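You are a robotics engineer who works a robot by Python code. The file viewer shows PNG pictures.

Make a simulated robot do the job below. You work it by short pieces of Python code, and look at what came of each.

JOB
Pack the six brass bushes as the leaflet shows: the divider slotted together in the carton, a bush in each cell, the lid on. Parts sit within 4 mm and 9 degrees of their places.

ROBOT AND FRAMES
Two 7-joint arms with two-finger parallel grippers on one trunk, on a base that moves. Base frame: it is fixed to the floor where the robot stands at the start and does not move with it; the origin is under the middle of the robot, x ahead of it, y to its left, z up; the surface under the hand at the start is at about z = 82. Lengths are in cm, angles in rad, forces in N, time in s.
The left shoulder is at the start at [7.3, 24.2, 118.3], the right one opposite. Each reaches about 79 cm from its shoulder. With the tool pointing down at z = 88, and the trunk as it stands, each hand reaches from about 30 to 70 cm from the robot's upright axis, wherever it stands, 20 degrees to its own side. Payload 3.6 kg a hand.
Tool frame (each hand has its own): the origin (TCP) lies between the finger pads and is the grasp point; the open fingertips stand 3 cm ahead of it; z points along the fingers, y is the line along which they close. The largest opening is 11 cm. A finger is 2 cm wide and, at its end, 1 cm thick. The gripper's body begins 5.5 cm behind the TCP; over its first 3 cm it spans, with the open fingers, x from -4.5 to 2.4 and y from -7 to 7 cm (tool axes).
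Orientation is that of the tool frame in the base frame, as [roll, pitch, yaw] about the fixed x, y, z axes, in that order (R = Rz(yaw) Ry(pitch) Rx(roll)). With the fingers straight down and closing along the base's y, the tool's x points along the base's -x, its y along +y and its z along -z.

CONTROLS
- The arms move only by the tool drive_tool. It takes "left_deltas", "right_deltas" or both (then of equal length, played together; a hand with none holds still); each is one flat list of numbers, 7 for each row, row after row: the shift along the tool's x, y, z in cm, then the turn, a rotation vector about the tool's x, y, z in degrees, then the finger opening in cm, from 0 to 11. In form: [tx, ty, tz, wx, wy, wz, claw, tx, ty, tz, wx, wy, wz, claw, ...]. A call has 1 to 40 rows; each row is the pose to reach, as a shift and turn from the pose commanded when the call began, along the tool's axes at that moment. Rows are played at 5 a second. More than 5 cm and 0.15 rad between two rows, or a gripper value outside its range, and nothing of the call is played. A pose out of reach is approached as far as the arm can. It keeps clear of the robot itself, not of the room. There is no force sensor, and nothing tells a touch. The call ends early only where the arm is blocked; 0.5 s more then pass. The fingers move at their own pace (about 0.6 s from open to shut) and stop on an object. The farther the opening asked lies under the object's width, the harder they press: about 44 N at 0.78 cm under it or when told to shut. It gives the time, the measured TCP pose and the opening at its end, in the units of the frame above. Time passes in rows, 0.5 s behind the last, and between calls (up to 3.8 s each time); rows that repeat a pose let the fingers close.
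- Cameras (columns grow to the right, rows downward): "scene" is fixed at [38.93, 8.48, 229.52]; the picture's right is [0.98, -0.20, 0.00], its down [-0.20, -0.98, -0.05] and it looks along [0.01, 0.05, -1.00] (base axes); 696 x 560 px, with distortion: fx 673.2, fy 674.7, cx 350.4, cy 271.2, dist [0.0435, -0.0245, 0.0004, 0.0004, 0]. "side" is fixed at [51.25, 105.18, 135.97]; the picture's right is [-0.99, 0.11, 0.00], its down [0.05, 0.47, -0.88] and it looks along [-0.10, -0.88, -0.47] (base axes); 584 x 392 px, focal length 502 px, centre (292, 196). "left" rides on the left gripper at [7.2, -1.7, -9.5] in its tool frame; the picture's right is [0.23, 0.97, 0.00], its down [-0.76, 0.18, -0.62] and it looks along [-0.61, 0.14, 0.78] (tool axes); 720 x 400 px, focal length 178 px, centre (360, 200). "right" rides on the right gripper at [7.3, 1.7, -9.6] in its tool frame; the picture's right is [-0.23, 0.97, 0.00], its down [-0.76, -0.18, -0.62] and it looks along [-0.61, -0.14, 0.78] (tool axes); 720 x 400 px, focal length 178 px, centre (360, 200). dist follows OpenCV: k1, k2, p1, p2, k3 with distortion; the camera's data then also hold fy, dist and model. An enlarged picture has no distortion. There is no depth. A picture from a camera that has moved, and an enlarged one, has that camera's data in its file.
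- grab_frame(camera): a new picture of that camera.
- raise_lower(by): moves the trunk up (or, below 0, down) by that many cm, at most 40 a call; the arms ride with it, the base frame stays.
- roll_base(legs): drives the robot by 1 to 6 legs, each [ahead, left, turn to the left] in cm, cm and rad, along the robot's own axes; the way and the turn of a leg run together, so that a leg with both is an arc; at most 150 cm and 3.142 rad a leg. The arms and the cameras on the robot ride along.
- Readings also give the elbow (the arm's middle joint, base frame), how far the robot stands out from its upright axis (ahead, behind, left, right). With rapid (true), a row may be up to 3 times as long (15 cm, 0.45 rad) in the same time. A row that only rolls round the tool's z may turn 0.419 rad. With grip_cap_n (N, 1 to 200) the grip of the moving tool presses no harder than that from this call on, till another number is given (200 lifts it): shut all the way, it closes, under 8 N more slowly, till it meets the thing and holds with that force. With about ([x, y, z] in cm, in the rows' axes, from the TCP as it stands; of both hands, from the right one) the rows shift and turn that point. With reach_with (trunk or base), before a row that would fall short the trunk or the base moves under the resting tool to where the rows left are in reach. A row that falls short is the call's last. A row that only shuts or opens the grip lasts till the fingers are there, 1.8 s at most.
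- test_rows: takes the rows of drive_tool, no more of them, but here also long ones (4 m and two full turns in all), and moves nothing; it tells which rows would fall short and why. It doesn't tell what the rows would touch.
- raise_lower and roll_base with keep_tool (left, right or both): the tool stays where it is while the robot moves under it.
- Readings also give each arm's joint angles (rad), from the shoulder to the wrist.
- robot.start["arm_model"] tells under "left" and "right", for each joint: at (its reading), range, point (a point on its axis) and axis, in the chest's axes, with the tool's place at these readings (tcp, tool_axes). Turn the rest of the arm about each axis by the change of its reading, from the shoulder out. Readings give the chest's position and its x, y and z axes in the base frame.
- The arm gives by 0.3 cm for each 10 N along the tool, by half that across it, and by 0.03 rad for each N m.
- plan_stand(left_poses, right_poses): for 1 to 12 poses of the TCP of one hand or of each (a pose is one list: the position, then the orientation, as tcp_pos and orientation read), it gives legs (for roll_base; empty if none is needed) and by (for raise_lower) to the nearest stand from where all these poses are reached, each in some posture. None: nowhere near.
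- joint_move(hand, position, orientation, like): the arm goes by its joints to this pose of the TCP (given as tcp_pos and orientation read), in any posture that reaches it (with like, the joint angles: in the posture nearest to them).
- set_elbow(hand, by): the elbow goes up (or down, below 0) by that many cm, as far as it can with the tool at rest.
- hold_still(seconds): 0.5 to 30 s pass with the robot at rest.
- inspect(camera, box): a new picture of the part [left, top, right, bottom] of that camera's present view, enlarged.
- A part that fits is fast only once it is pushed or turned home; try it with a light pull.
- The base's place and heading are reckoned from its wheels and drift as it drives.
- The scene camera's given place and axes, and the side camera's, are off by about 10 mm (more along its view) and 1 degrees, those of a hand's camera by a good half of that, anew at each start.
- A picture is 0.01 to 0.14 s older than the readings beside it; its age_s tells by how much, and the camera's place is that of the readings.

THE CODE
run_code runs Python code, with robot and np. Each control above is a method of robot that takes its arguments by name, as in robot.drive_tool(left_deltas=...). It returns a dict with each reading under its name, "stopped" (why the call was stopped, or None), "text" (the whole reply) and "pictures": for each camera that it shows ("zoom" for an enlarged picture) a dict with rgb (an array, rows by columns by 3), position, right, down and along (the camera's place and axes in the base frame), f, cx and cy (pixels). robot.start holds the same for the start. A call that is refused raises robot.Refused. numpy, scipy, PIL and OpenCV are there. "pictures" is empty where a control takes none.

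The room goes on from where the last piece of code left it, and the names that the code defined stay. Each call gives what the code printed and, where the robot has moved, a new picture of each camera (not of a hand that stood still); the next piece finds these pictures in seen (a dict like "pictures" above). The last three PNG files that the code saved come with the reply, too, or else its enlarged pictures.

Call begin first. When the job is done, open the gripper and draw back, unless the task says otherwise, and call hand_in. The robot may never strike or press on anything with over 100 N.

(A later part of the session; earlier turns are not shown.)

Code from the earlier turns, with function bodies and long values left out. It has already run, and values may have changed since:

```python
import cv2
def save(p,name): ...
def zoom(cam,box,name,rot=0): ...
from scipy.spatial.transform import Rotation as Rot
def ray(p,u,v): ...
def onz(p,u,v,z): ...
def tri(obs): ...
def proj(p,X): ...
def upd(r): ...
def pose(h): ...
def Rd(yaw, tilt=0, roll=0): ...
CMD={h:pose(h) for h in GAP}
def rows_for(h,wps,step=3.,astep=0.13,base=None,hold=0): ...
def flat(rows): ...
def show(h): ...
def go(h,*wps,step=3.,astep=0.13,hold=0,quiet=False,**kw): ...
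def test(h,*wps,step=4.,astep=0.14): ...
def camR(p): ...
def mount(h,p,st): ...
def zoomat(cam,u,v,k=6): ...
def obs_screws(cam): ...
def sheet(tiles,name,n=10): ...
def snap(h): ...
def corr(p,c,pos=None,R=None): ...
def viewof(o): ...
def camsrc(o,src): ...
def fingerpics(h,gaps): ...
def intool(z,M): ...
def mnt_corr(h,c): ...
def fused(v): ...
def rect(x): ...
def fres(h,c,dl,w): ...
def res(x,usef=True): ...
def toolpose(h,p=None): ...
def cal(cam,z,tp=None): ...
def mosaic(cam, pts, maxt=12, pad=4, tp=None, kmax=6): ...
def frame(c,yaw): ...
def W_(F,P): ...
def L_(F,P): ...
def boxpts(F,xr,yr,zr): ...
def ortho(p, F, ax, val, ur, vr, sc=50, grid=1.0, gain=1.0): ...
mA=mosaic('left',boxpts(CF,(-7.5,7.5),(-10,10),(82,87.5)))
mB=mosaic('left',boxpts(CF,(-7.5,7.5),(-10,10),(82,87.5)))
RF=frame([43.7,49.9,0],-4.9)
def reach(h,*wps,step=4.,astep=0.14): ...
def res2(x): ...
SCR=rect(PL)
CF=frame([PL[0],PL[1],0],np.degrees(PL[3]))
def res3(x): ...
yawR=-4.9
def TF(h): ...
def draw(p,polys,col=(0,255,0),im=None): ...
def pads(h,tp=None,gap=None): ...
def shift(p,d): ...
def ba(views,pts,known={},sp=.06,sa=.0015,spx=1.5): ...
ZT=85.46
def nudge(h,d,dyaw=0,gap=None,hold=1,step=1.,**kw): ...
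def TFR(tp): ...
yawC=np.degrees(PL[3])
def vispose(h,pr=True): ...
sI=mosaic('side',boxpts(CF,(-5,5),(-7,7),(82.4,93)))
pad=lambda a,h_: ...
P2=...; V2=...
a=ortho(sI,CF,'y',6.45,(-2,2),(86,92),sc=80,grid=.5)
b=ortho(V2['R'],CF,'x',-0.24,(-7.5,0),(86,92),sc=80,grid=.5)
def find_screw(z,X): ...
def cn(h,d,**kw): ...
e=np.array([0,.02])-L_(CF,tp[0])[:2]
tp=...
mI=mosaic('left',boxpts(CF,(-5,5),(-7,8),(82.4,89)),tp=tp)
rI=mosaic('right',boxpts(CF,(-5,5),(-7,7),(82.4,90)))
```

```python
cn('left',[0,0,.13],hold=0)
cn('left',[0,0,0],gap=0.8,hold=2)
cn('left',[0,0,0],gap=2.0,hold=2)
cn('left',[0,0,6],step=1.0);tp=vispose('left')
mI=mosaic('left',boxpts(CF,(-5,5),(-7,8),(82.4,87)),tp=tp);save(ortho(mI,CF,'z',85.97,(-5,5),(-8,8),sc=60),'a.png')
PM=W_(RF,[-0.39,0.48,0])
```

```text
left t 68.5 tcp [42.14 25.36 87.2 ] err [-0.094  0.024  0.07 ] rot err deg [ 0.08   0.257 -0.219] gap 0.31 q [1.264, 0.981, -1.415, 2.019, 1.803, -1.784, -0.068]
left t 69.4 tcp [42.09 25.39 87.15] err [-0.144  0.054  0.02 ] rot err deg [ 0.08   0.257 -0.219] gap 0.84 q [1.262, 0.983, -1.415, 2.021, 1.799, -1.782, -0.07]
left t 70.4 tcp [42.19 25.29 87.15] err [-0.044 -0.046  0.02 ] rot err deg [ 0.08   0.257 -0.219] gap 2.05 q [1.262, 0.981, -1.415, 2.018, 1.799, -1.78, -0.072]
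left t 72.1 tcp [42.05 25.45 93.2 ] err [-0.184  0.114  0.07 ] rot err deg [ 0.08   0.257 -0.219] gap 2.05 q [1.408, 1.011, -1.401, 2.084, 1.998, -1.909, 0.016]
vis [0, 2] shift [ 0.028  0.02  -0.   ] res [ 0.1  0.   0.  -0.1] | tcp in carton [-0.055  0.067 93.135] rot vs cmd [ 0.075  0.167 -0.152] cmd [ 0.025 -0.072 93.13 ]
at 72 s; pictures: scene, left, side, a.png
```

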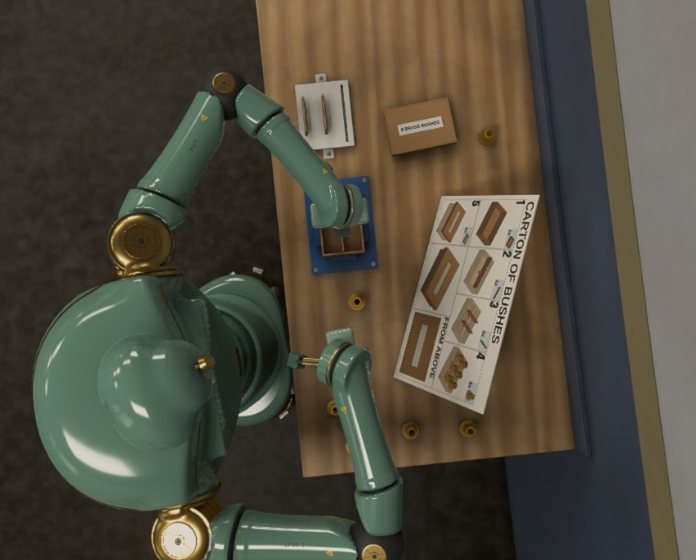

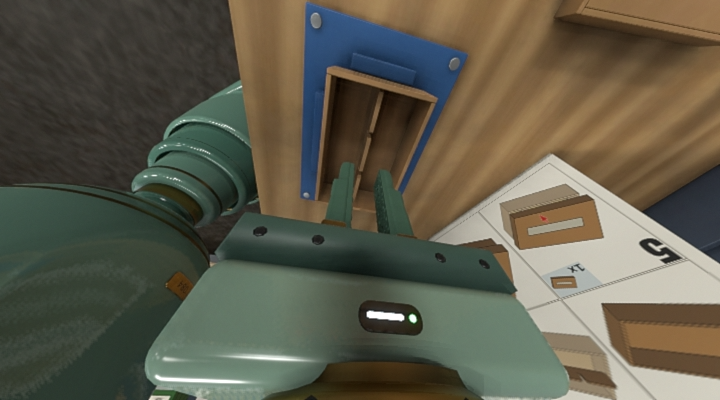

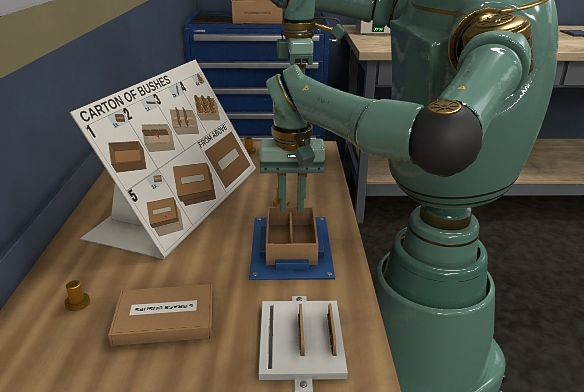

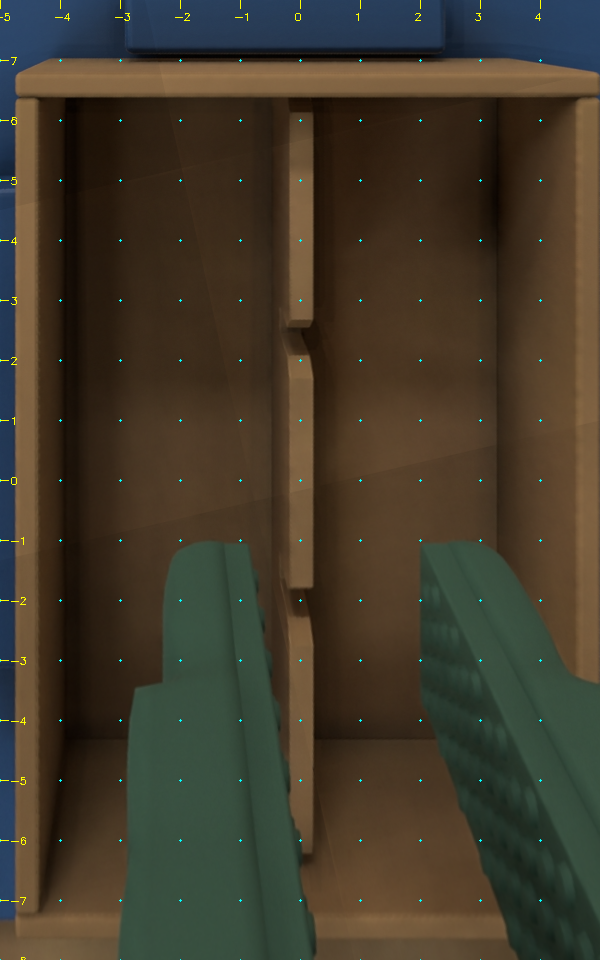

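```python
def look_rack(xs):
    tp=TF('left');print('tool in rack',L_(RF,tp[0]),Rot.from_matrix(tp[1]@Rd(yawR-90).T).as_rotvec(degrees=True))
    m=mosaic('left',boxpts(RF,(xs-1.5,xs+1.5),(-4,6),(83,87)),tp=tp);return tp,m,ortho(m,RF,'z',ZT,(xs-1.5,xs+1.5),(-4,6),sc=100,grid=.5)
PM=W_(RF,[-0.39+.07,0.48-1.75,0])
go('left',(W_(CF,[0,0,95]),),(PM+[0,0,93],Rd(yawR-90),2.0),(PM+[0,0,88.8],None,None,1.5),(PM+[0,0,86.66],None,None,.7),hold=1)
tp,m,o=look_rack(-.4);save(o,'a.png');save(m,'b.png')
```

```text
left t 75.8 tcp [43.24 48.58 86.71] err [-0.033 -0.082  0.05 ] rot err deg [ 0.08   0.257 -0.188] gap 2.05 q [1.154, 1.346, -1.292, 1.639, 1.887, -1.56, -0.902]
tool in rack [-0.355 -1.291 86.717] [ 0.058  0.194 -0.145]
at 76 s; pictures: scene, left, side, a.png, b.png
```

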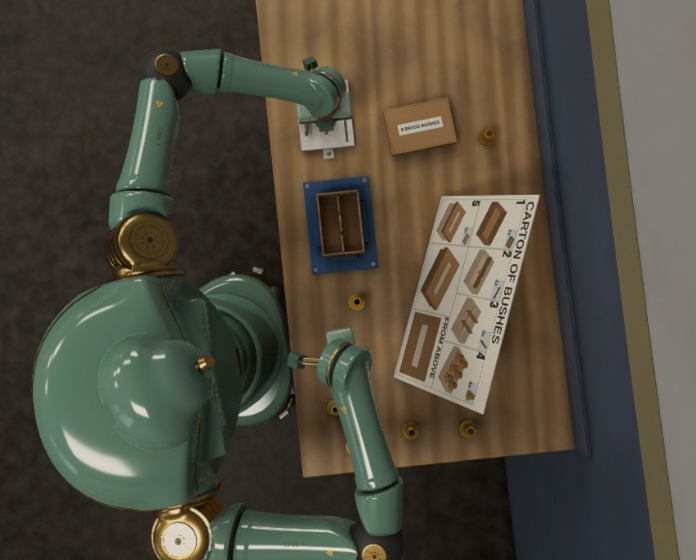

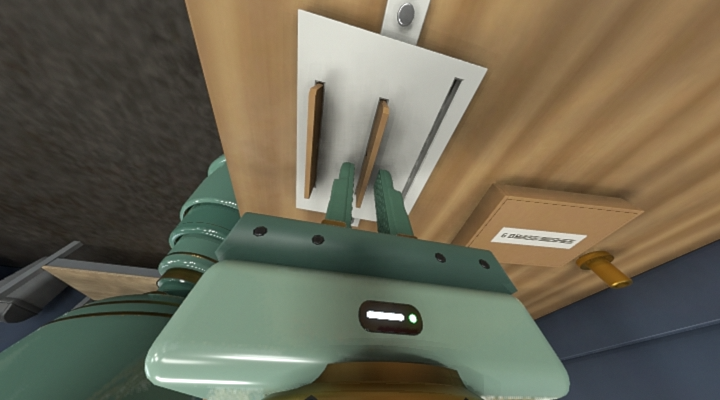

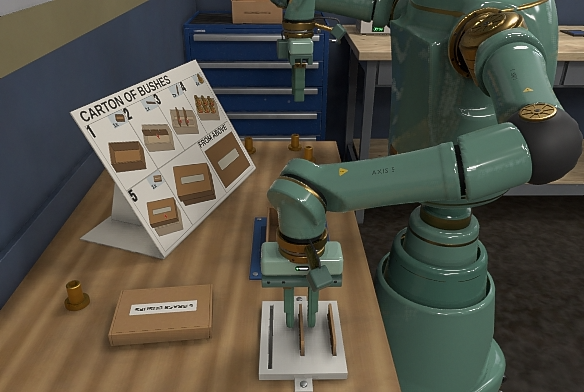

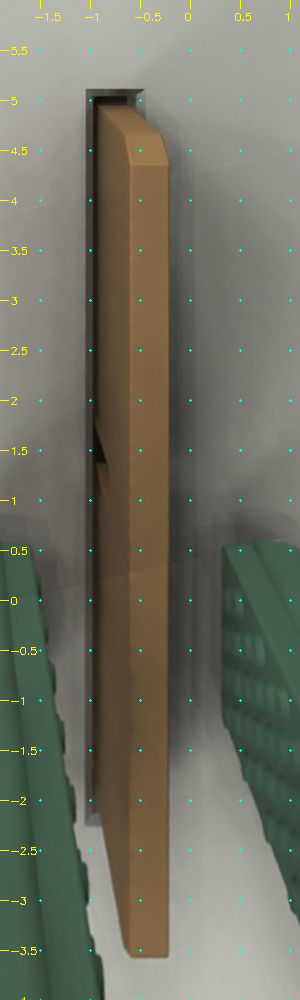

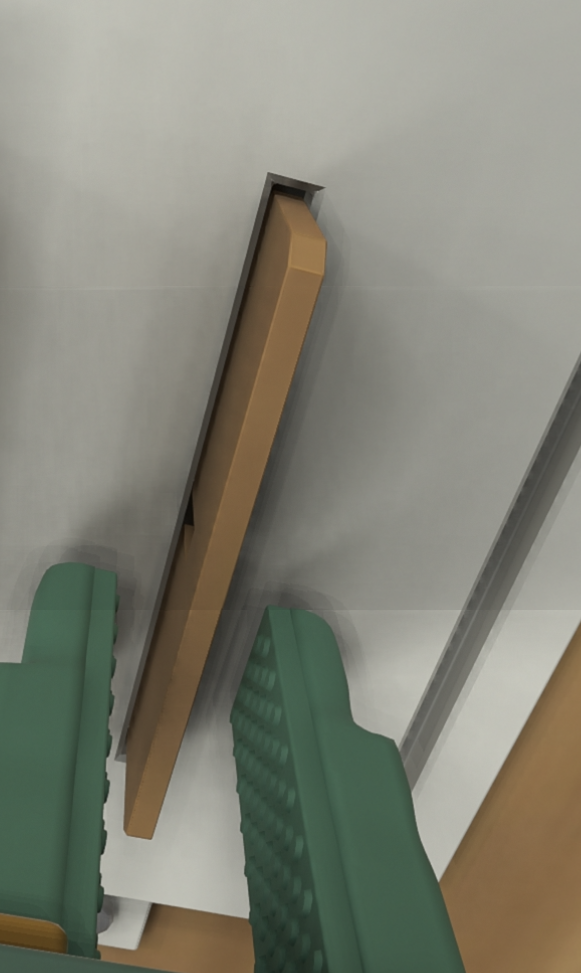

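```python
nudge('left',RF[1]@[-.05,0,0],gap=1.0)
nudge('left',[0,0,0],gap=0,hold=2)
tpG,m,o1=look_rack(-.4)
nudge('left',[0,0,1.5],step=.5,hold=0);nudge('left',[0,0,7],step=2)
go('left',(W_(CF,[1.73,-2.26,95.5]),Rd(yawC)),(W_(CF,[1.73,-2.26,92]),None,None,1.5),hold=1)
tp=vispose('left');F=TFR(tp)
m=mosaic('left',boxpts(CF,(-5,5),(-7,7),(82.7,91)),tp=tp);save(m,'a.png')
save(np.hstack([o1,ortho(m,F,'z',ZT,(-1.9,1.1),(-4,6),sc=100,grid=.5),ortho(m,CF,'z',85.97,(-5,5),(-6,4),sc=100,grid=.5)]),'b.png')
sI=mosaic('side',boxpts(CF,(-5,5),(-7,7),(82.4,93)));rI=mosaic('right',boxpts(CF,(-5,5),(-7,7),(82.4,92)))
save(np.vstack([ortho(sI,CF,'y',-2.06,(-5,5),(85,92),sc=80,grid=.5,gain=1.3),ortho(rI,CF,'y',-2.46,(-5,5),(85,92),sc=80,grid=.5,gain=1.3)]),'c.png')
```

```text
left t 76.6 tcp [43.23 48.61 86.72] err [ 0.007 -0.056  0.06 ] rot err deg [ 0.189  0.19  -0.073] gap 1.03 q [1.152, 1.347, -1.292, 1.642, 1.887, -1.56, -0.901]
left t 77.9 tcp [43.26 48.65 86.68] err [ 0.037 -0.016  0.02 ] rot err deg [-0.106  0.101 -0.073] gap 0.31 q [1.15, 1.347, -1.29, 1.641, 1.885, -1.553, -0.906]
tool in rack [-0.388 -1.218 86.681] [-0.067  0.102 -0.081]
left t 78.9 tcp [43.06 48.67 88.25] err [-0.163  0.004  0.09 ] rot err deg [-0.049  0.096 -0.073] gap 0.31 q [1.175, 1.367, -1.276, 1.665, 1.916, -1.6, -0.885]
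left t 80.3 tcp [43.09 48.81 95.07] err [-0.133  0.144 -0.09 ] rot err deg [-0.106  0.101 -0.073] gap 0.31 q [1.29, 1.407, -1.208, 1.721, 2.075, -1.84, -0.773]
left t 83.8 tcp [43.78 23.08 91.89] err [ 0.037  0.071 -0.11 ] rot err deg [ 0.034 -0.003 -0.107] gap 0.31 q [1.497, 0.92, -1.539, 2.012, 1.953, -1.81, 1.574]
vis [1, 2, 3] shift [-0.039  0.006 -0.03 ] res [ 0.7  0.  -0.2 -0.5 -0.2  0.4] | tcp in carton [ 1.686 -2.239 91.895] rot vs cmd [ 0.     0.011 -0.167] cmd [ 1.73 -2.26 92.  ]
at 84 s; pictures: scene, left, side, a.png, b.png, c.png
```

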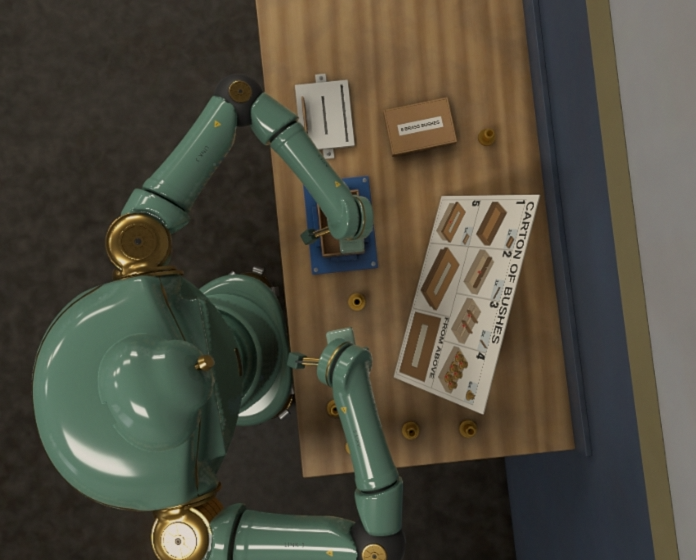

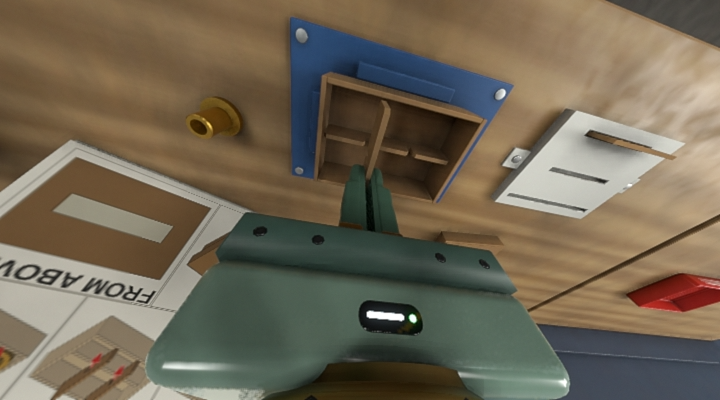

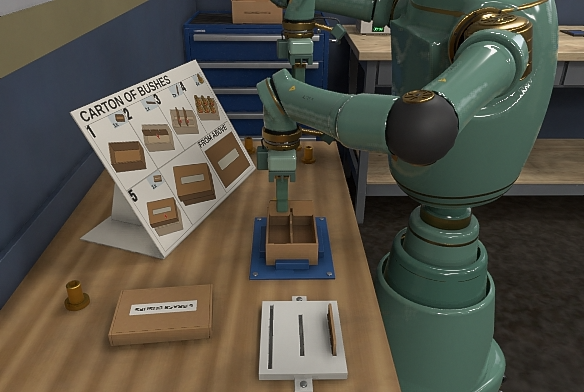

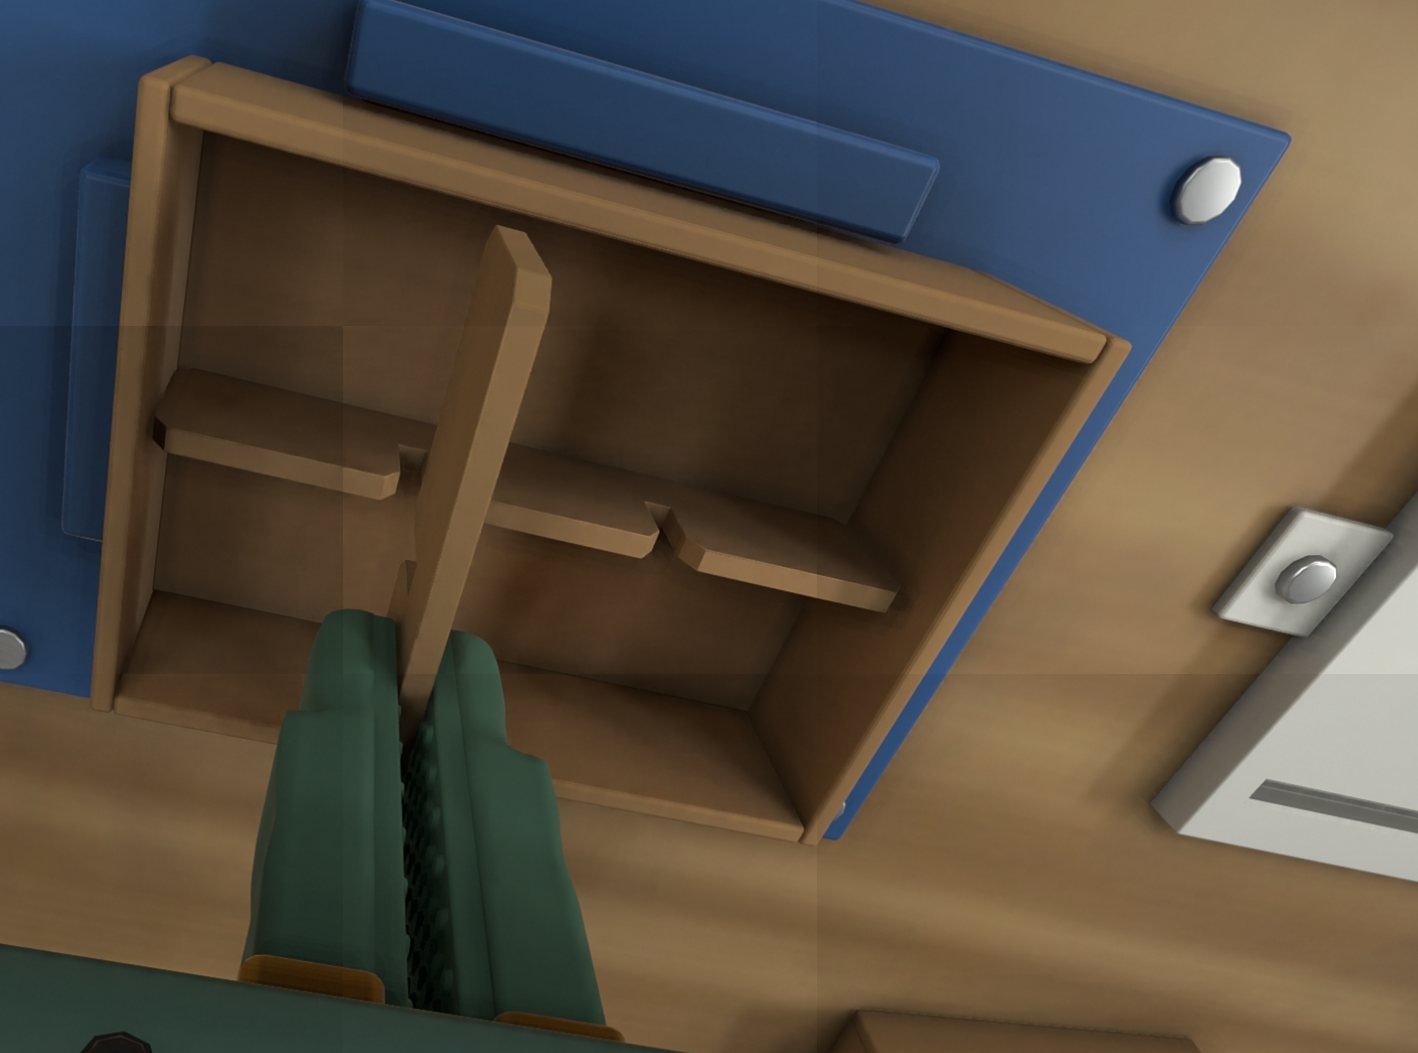

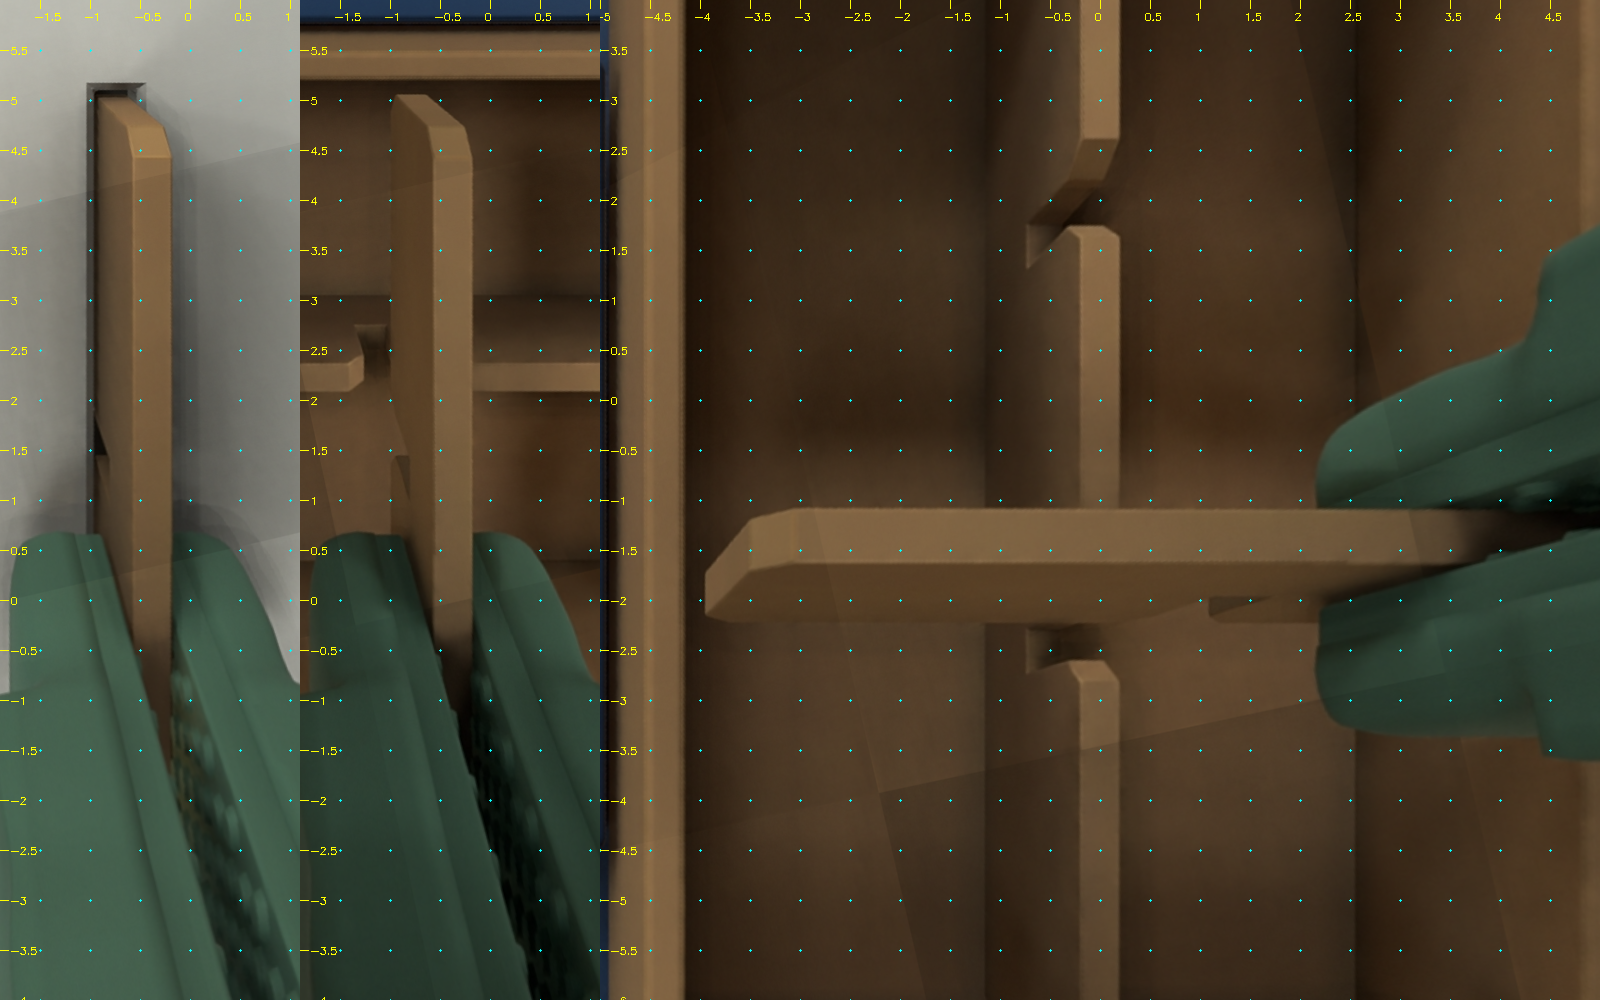

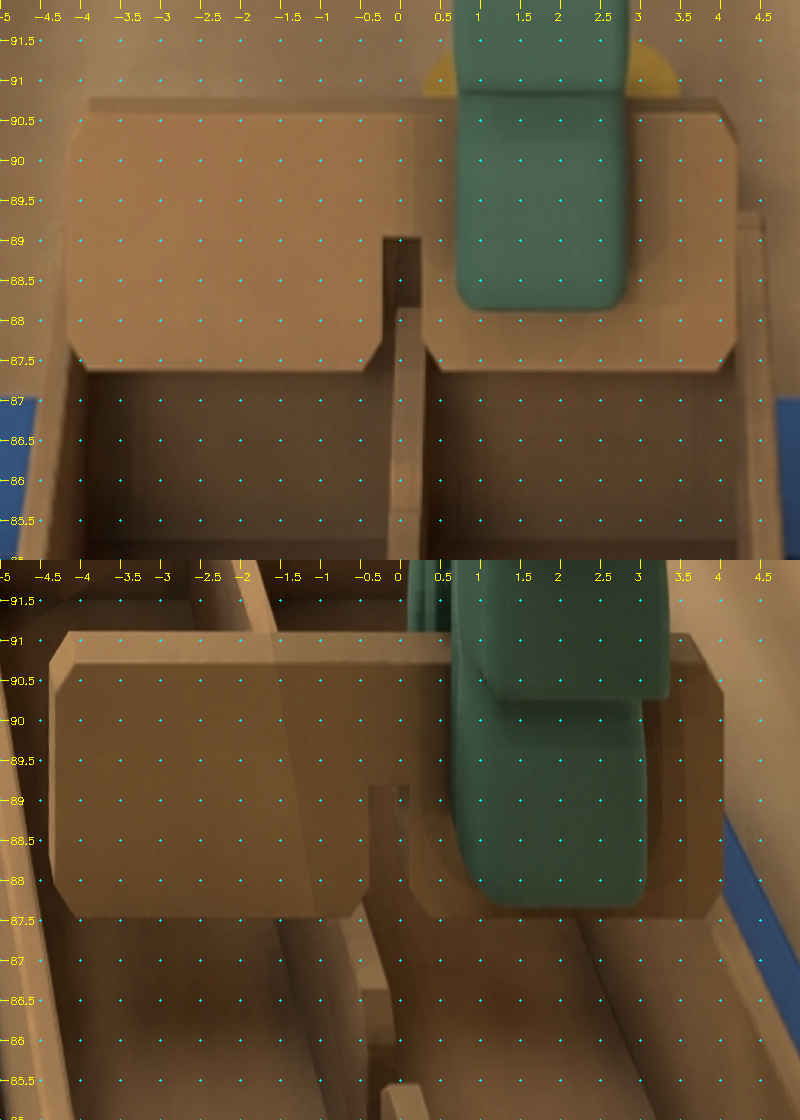

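```python
def servo_to(h,xy,z,step=.4,gain=1.0,tp=None):
    cur=L_(CF,(vispose(h,False) if tp is None else tp)[0]);c=L_(CF,CMD[h][0])
    cn(h,[*((np.array(xy)-cur[:2])*gain),z-c[2]],step=step);return vispose(h)
nudge('left',[0,0,0],dyaw=.15,hold=0,quiet=True)
tp=servo_to('left',[1.70,-2.32],90.6)
m=mosaic('left',boxpts(CF,(-5,3),(-7,3),(82.7,90)),tp=tp);save(m,'a.png')
save(ortho(m,CF,'z',85.97,(-5,3),(-7,3),sc=100,grid=.5,gain=1.3),'b.png')
sI=mosaic('side',boxpts(CF,(-5,5),(-7,7),(82.4,93)));rI=mosaic('right',boxpts(CF,(-5,5),(-7,7),(82.4,92)))
save(np.vstack([ortho(sI,CF,'y',-2.12,(-5,5),(84,91),sc=80,grid=.5,gain=1.3),ortho(rI,CF,'y',-2.52,(-5,5),(84,91),sc=80,grid=.5,gain=1.3)]),'c.png')
```

```text
left t 85.8 tcp [43.9  23.05 90.56] err [ 0.167  0.037 -0.04 ] rot err deg [0.039 0.054 0.144] gap 0.31 q [1.464, 0.915, -1.543, 1.998, 1.911, -1.782, 1.566]
vis [1, 2, 3] shift [-0.098  0.077 -0.005] res [ 0.4  0.3  0.  -0.5 -0.2  0.2] | tcp in carton [ 1.703 -2.235 90.532] rot vs cmd [0.023 0.055 0.183] cmd [ 1.72  -2.257 90.6  ]
at 86 s; pictures: scene, left, side, a.png, b.png, c.png
```

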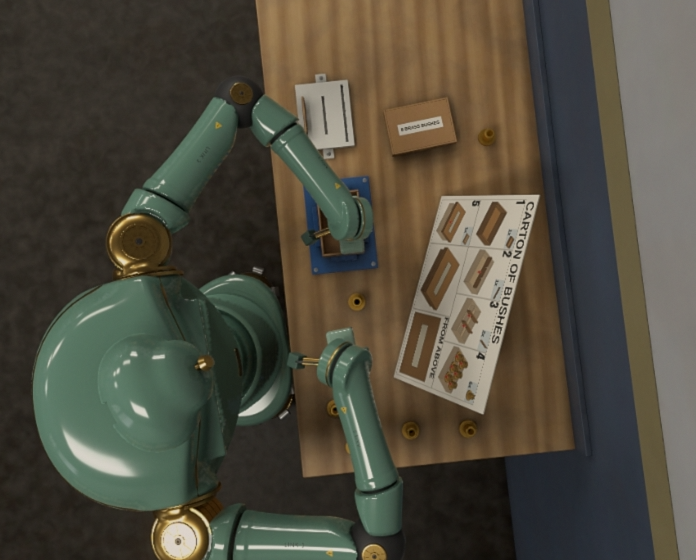

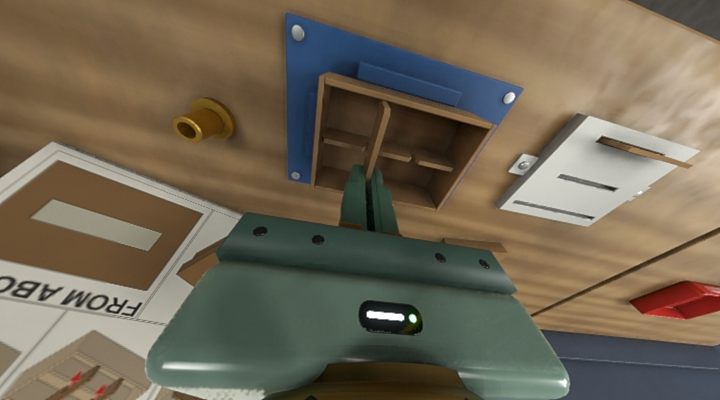

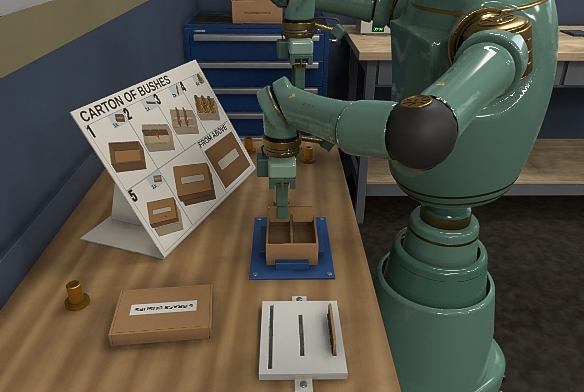

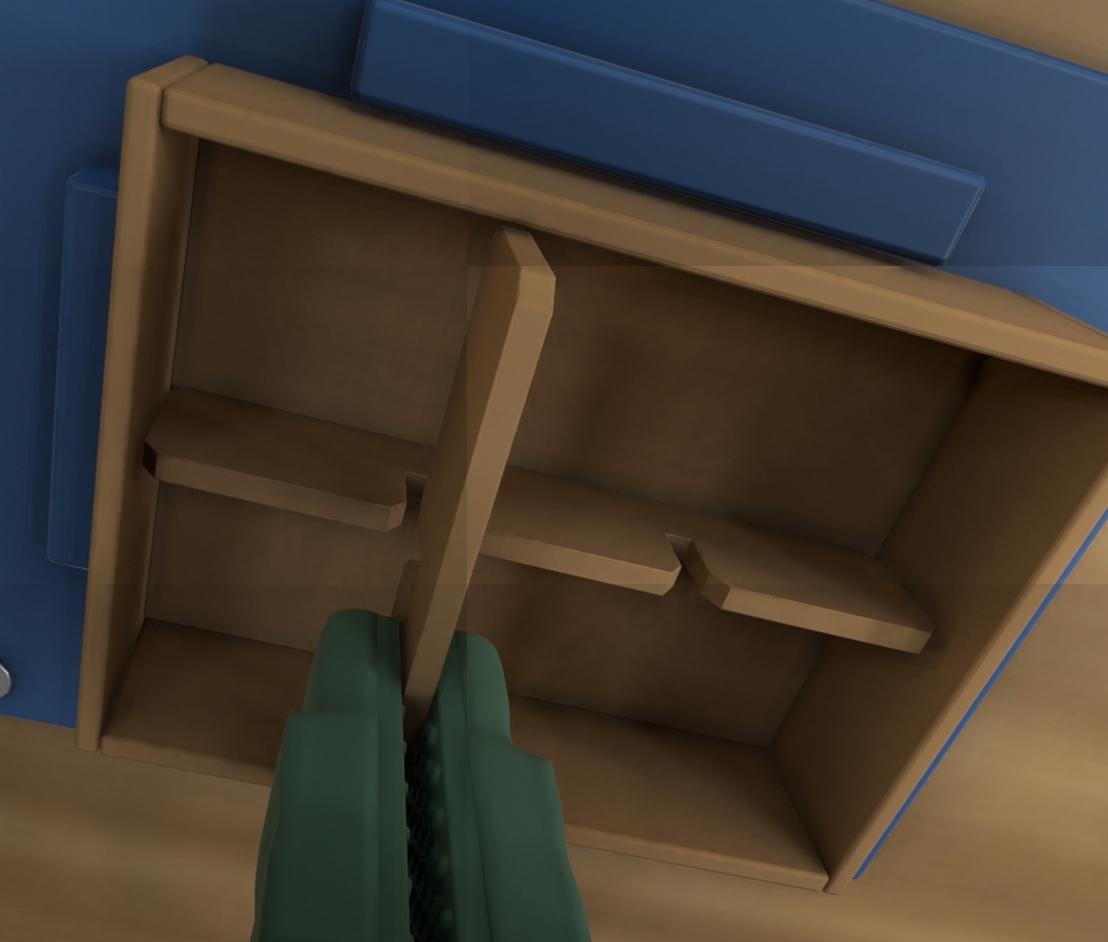

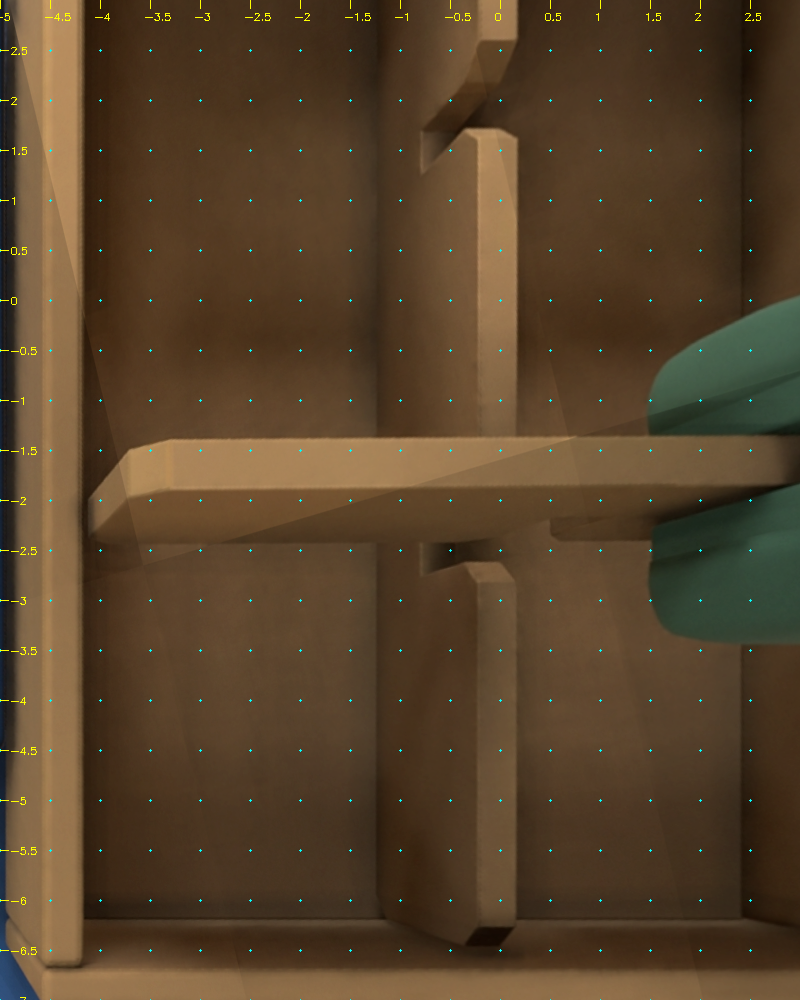

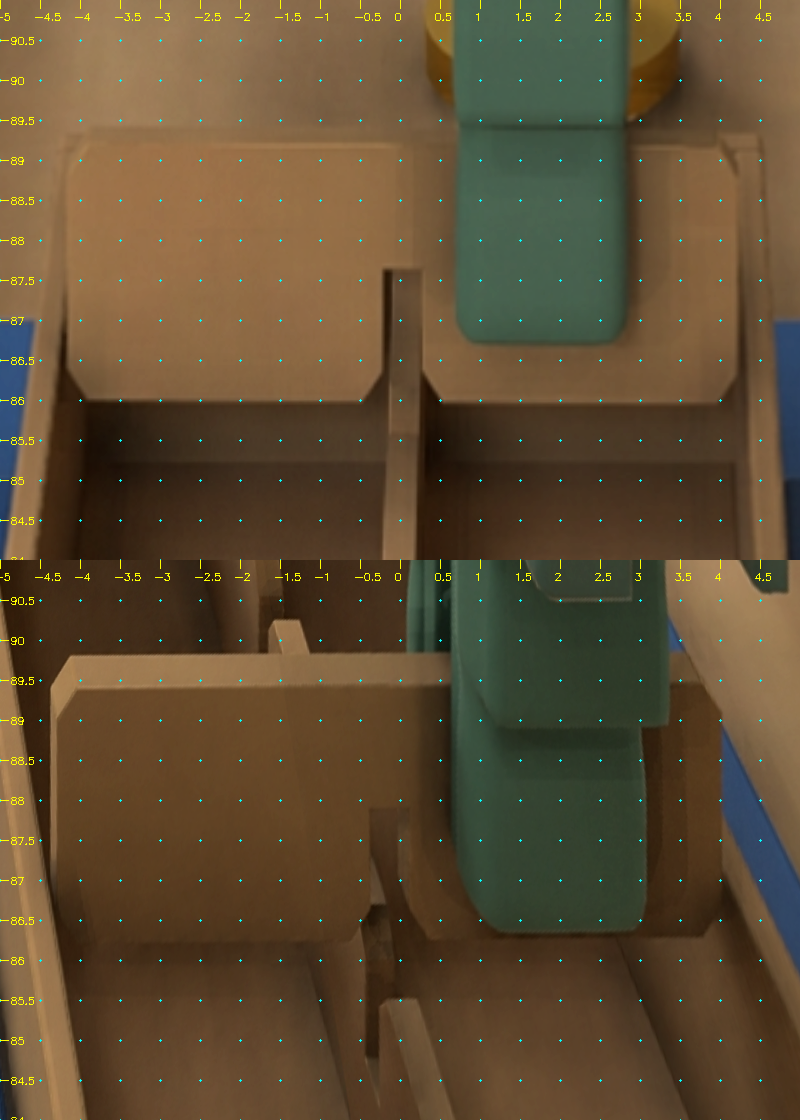

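```python
cn('left',[0,-.1,0],dyaw=-.08);tp=vispose('left')
cn('left',[0,0,-1.0],step=.25);tp=vispose('left')
cn('left',[0,0,-.9],step=.25);tp=vispose('left')
m=mosaic('left',boxpts(CF,(-5,3),(-7,3),(82.7,90)),tp=tp);save(m,'a.png')
sI=mosaic('side',boxpts(CF,(-5,5),(-7,7),(82.4,93)));rI=mosaic('right',boxpts(CF,(-5,5),(-7,7),(82.4,92)))
save(np.vstack([ortho(sI,CF,'y',-2.12,(-5,5),(82,89),sc=80,grid=.5,gain=1.3),ortho(rI,CF,'y',-2.52,(-5,5),(82,89),sc=80,grid=.5,gain=1.3)]),'c.png')
```

```text
left t 86.6 tcp [43.67 22.87 90.46] err [-0.055 -0.043 -0.14 ] rot err deg [0.039 0.054 0.224] gap 0.31 q [1.466, 0.911, -1.545, 2.0, 1.911, -1.782, 1.571]
vis [1, 2, 3] shift [-0.011 -0.03   0.046] res [ 0.3  0.3 -0.2 -0.2 -0.   0.1] | tcp in carton [ 1.674 -2.398 90.528] rot vs cmd [0.01  0.055 0.257] cmd [ 1.72  -2.357 90.6  ]
left t 87.8 tcp [43.69 22.9  89.61] err [-0.035 -0.013  0.01 ] rot err deg [0.039 0.054 0.224] gap 0.31 q [1.442, 0.908, -1.546, 1.991, 1.88, -1.765, 1.56]
vis [1, 2, 3] shift [-0.007  0.024 -0.087] res [ 0.3  0.2  0.1 -0.2 -0.3 -0. ] | tcp in carton [ 1.667 -2.397 89.54 ] rot vs cmd [0.016 0.081 0.258] cmd [ 1.72  -2.357 89.6  ]
left t 88.9 tcp [43.66 23.   88.7 ] err [-0.065  0.087  0.   ] rot err deg [ 0.029 -0.06   0.224] gap 0.31 q [1.422, 0.902, -1.548, 1.979, 1.854, -1.745, 1.546]
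vis [1, 2, 3] shift [-0.022 -0.024 -0.047] res [ 0.6 -0.1 -0.3 -0.  -0.1 -0.1] | tcp in carton [ 1.698 -2.368 88.677] rot vs cmd [ 0.006 -0.01   0.269] cmd [ 1.72  -2.357 88.7  ]
at 89 s; pictures: scene, left, side, a.png, c.png
```

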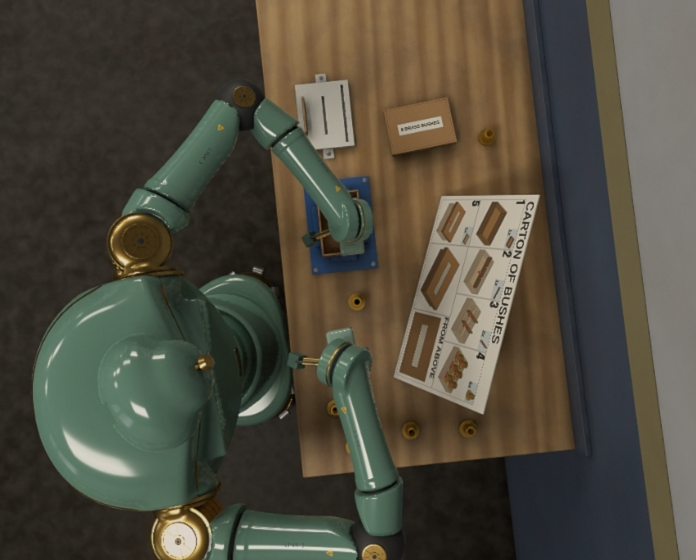

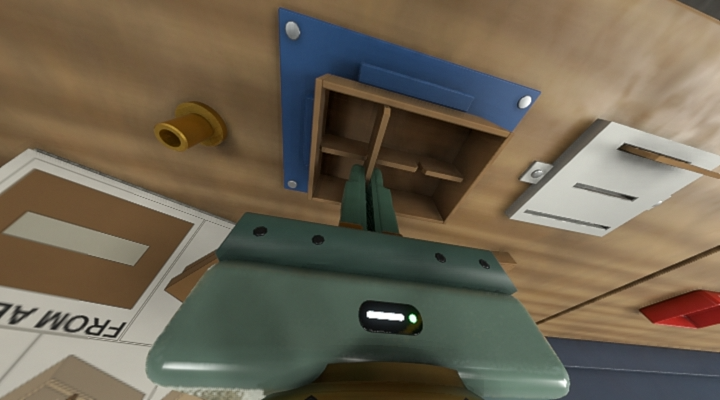

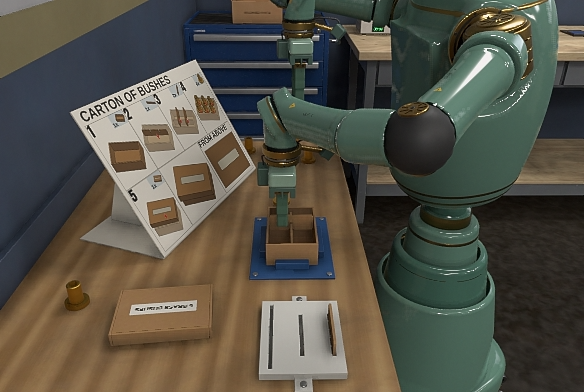

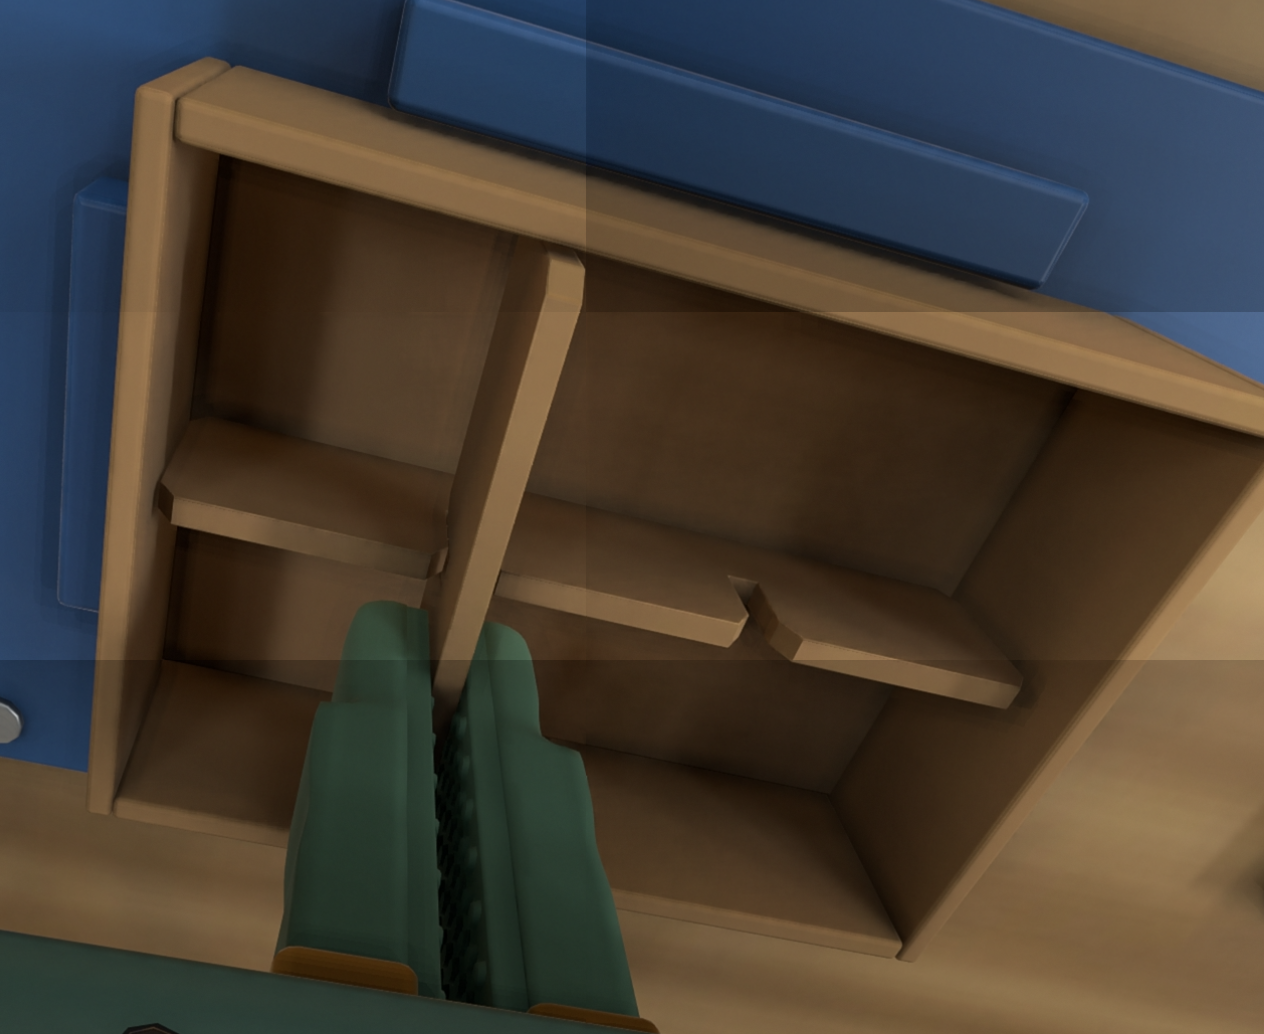

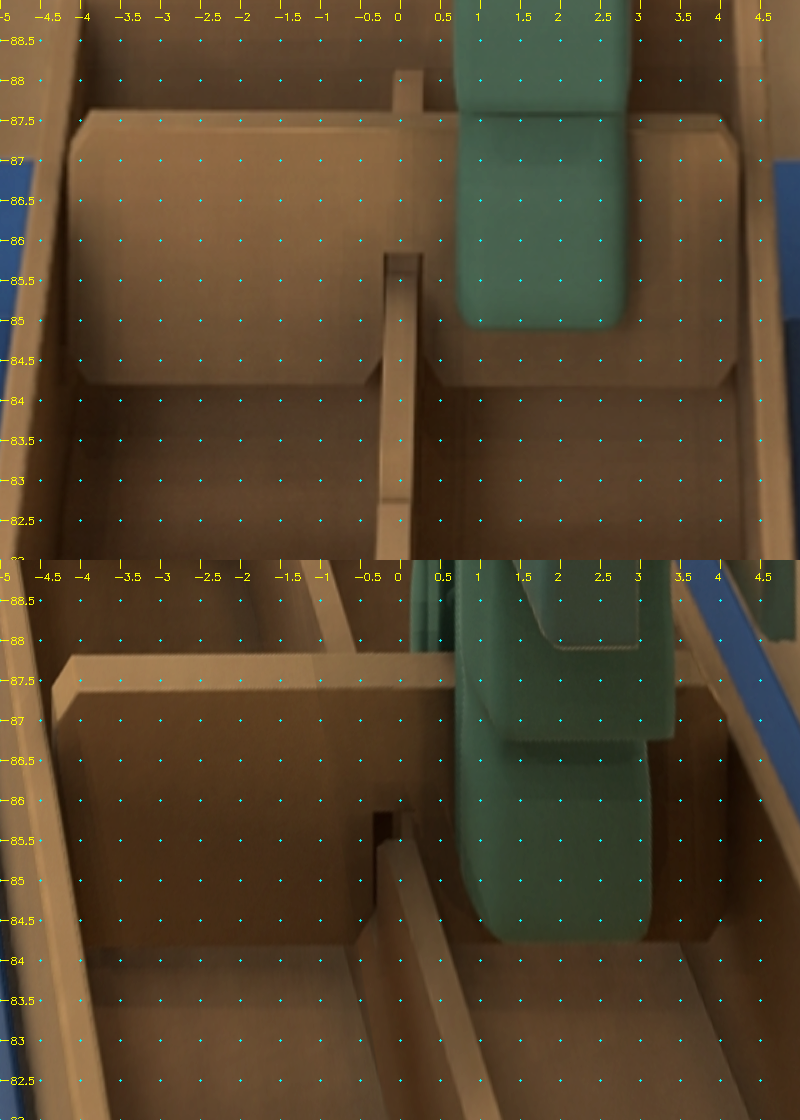

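```python
cn('left',[0,.03,-.7],step=.15);tp=vispose('left')
if tp[0][2]-CMD['left'][0][2]<.2:
    cn('left',[0,0,-.65],step=.15);tp=vispose('left')
if tp[0][2]-CMD['left'][0][2]<.2:
    cn('left',[0,0,-.35],step=.15);tp=vispose('left')
m=mosaic('left',boxpts(CF,(-5,3),(-7,3),(82.7,88)),tp=tp);save(m,'a.png')
sI=mosaic('side',boxpts(CF,(-5,5),(-7,7),(82.4,93)));rI=mosaic('right',boxpts(CF,(-5,5),(-7,7),(82.4,92)))
save(np.vstack([ortho(sI,CF,'y',-2.12,(-5,5),(82,89),sc=80,grid=.5,gain=1.3),ortho(rI,CF,'y',-2.52,(-5,5),(82,89),sc=80,grid=.5,gain=1.3)]),'c.png')
```

```text
left t 90.4 tcp [43.69 22.96 87.96] err [-0.037  0.017 -0.04 ] rot err deg [ 0.029 -0.06   0.224] gap 0.31 q [1.405, 0.901, -1.552, 1.974, 1.831, -1.731, 1.539]
vis [1, 2, 3] shift [ 0.012 -0.124 -0.008] res [ 0.3 -0.  -0.2 -0.  -0.1  0. ] | tcp in carton [ 1.631 -2.366 87.916] rot vs cmd [ 0.052 -0.044  0.28 ] cmd [ 1.72  -2.327 88.   ]
left t 91.7 tcp [43.76 22.91 87.21] err [ 0.033 -0.033 -0.14 ] rot err deg [0.039 0.054 0.224] gap 0.31 q [1.389, 0.897, -1.552, 1.962, 1.813, -1.717, 1.529]
vis [1, 3] shift [-0.077  0.03   0.065] res [ 0.   0.3  0.1 -0.3] | tcp in carton [ 1.679 -2.32  87.275] rot vs cmd [0.019 0.067 0.321] cmd [ 1.72  -2.327 87.35 ]
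left t 92.6 tcp [43.8  22.93 87.18] err [ 0.073 -0.013  0.18 ] rot err deg [ 0.143 -0.069  0.224] gap 0.31 q [1.384, 0.895, -1.553, 1.96, 1.805, -1.716, 1.529]
vis [1, 3] shift [-0.077  0.048 -0.074] res [ 0.3  0.  -0.1 -0.2] | tcp in carton [ 1.669 -2.336 87.078] rot vs cmd [ 0.086 -0.047  0.295] cmd [ 1.72  -2.327 87.   ]
at 93 s; pictures: scene, left, side, a.png, c.png
```

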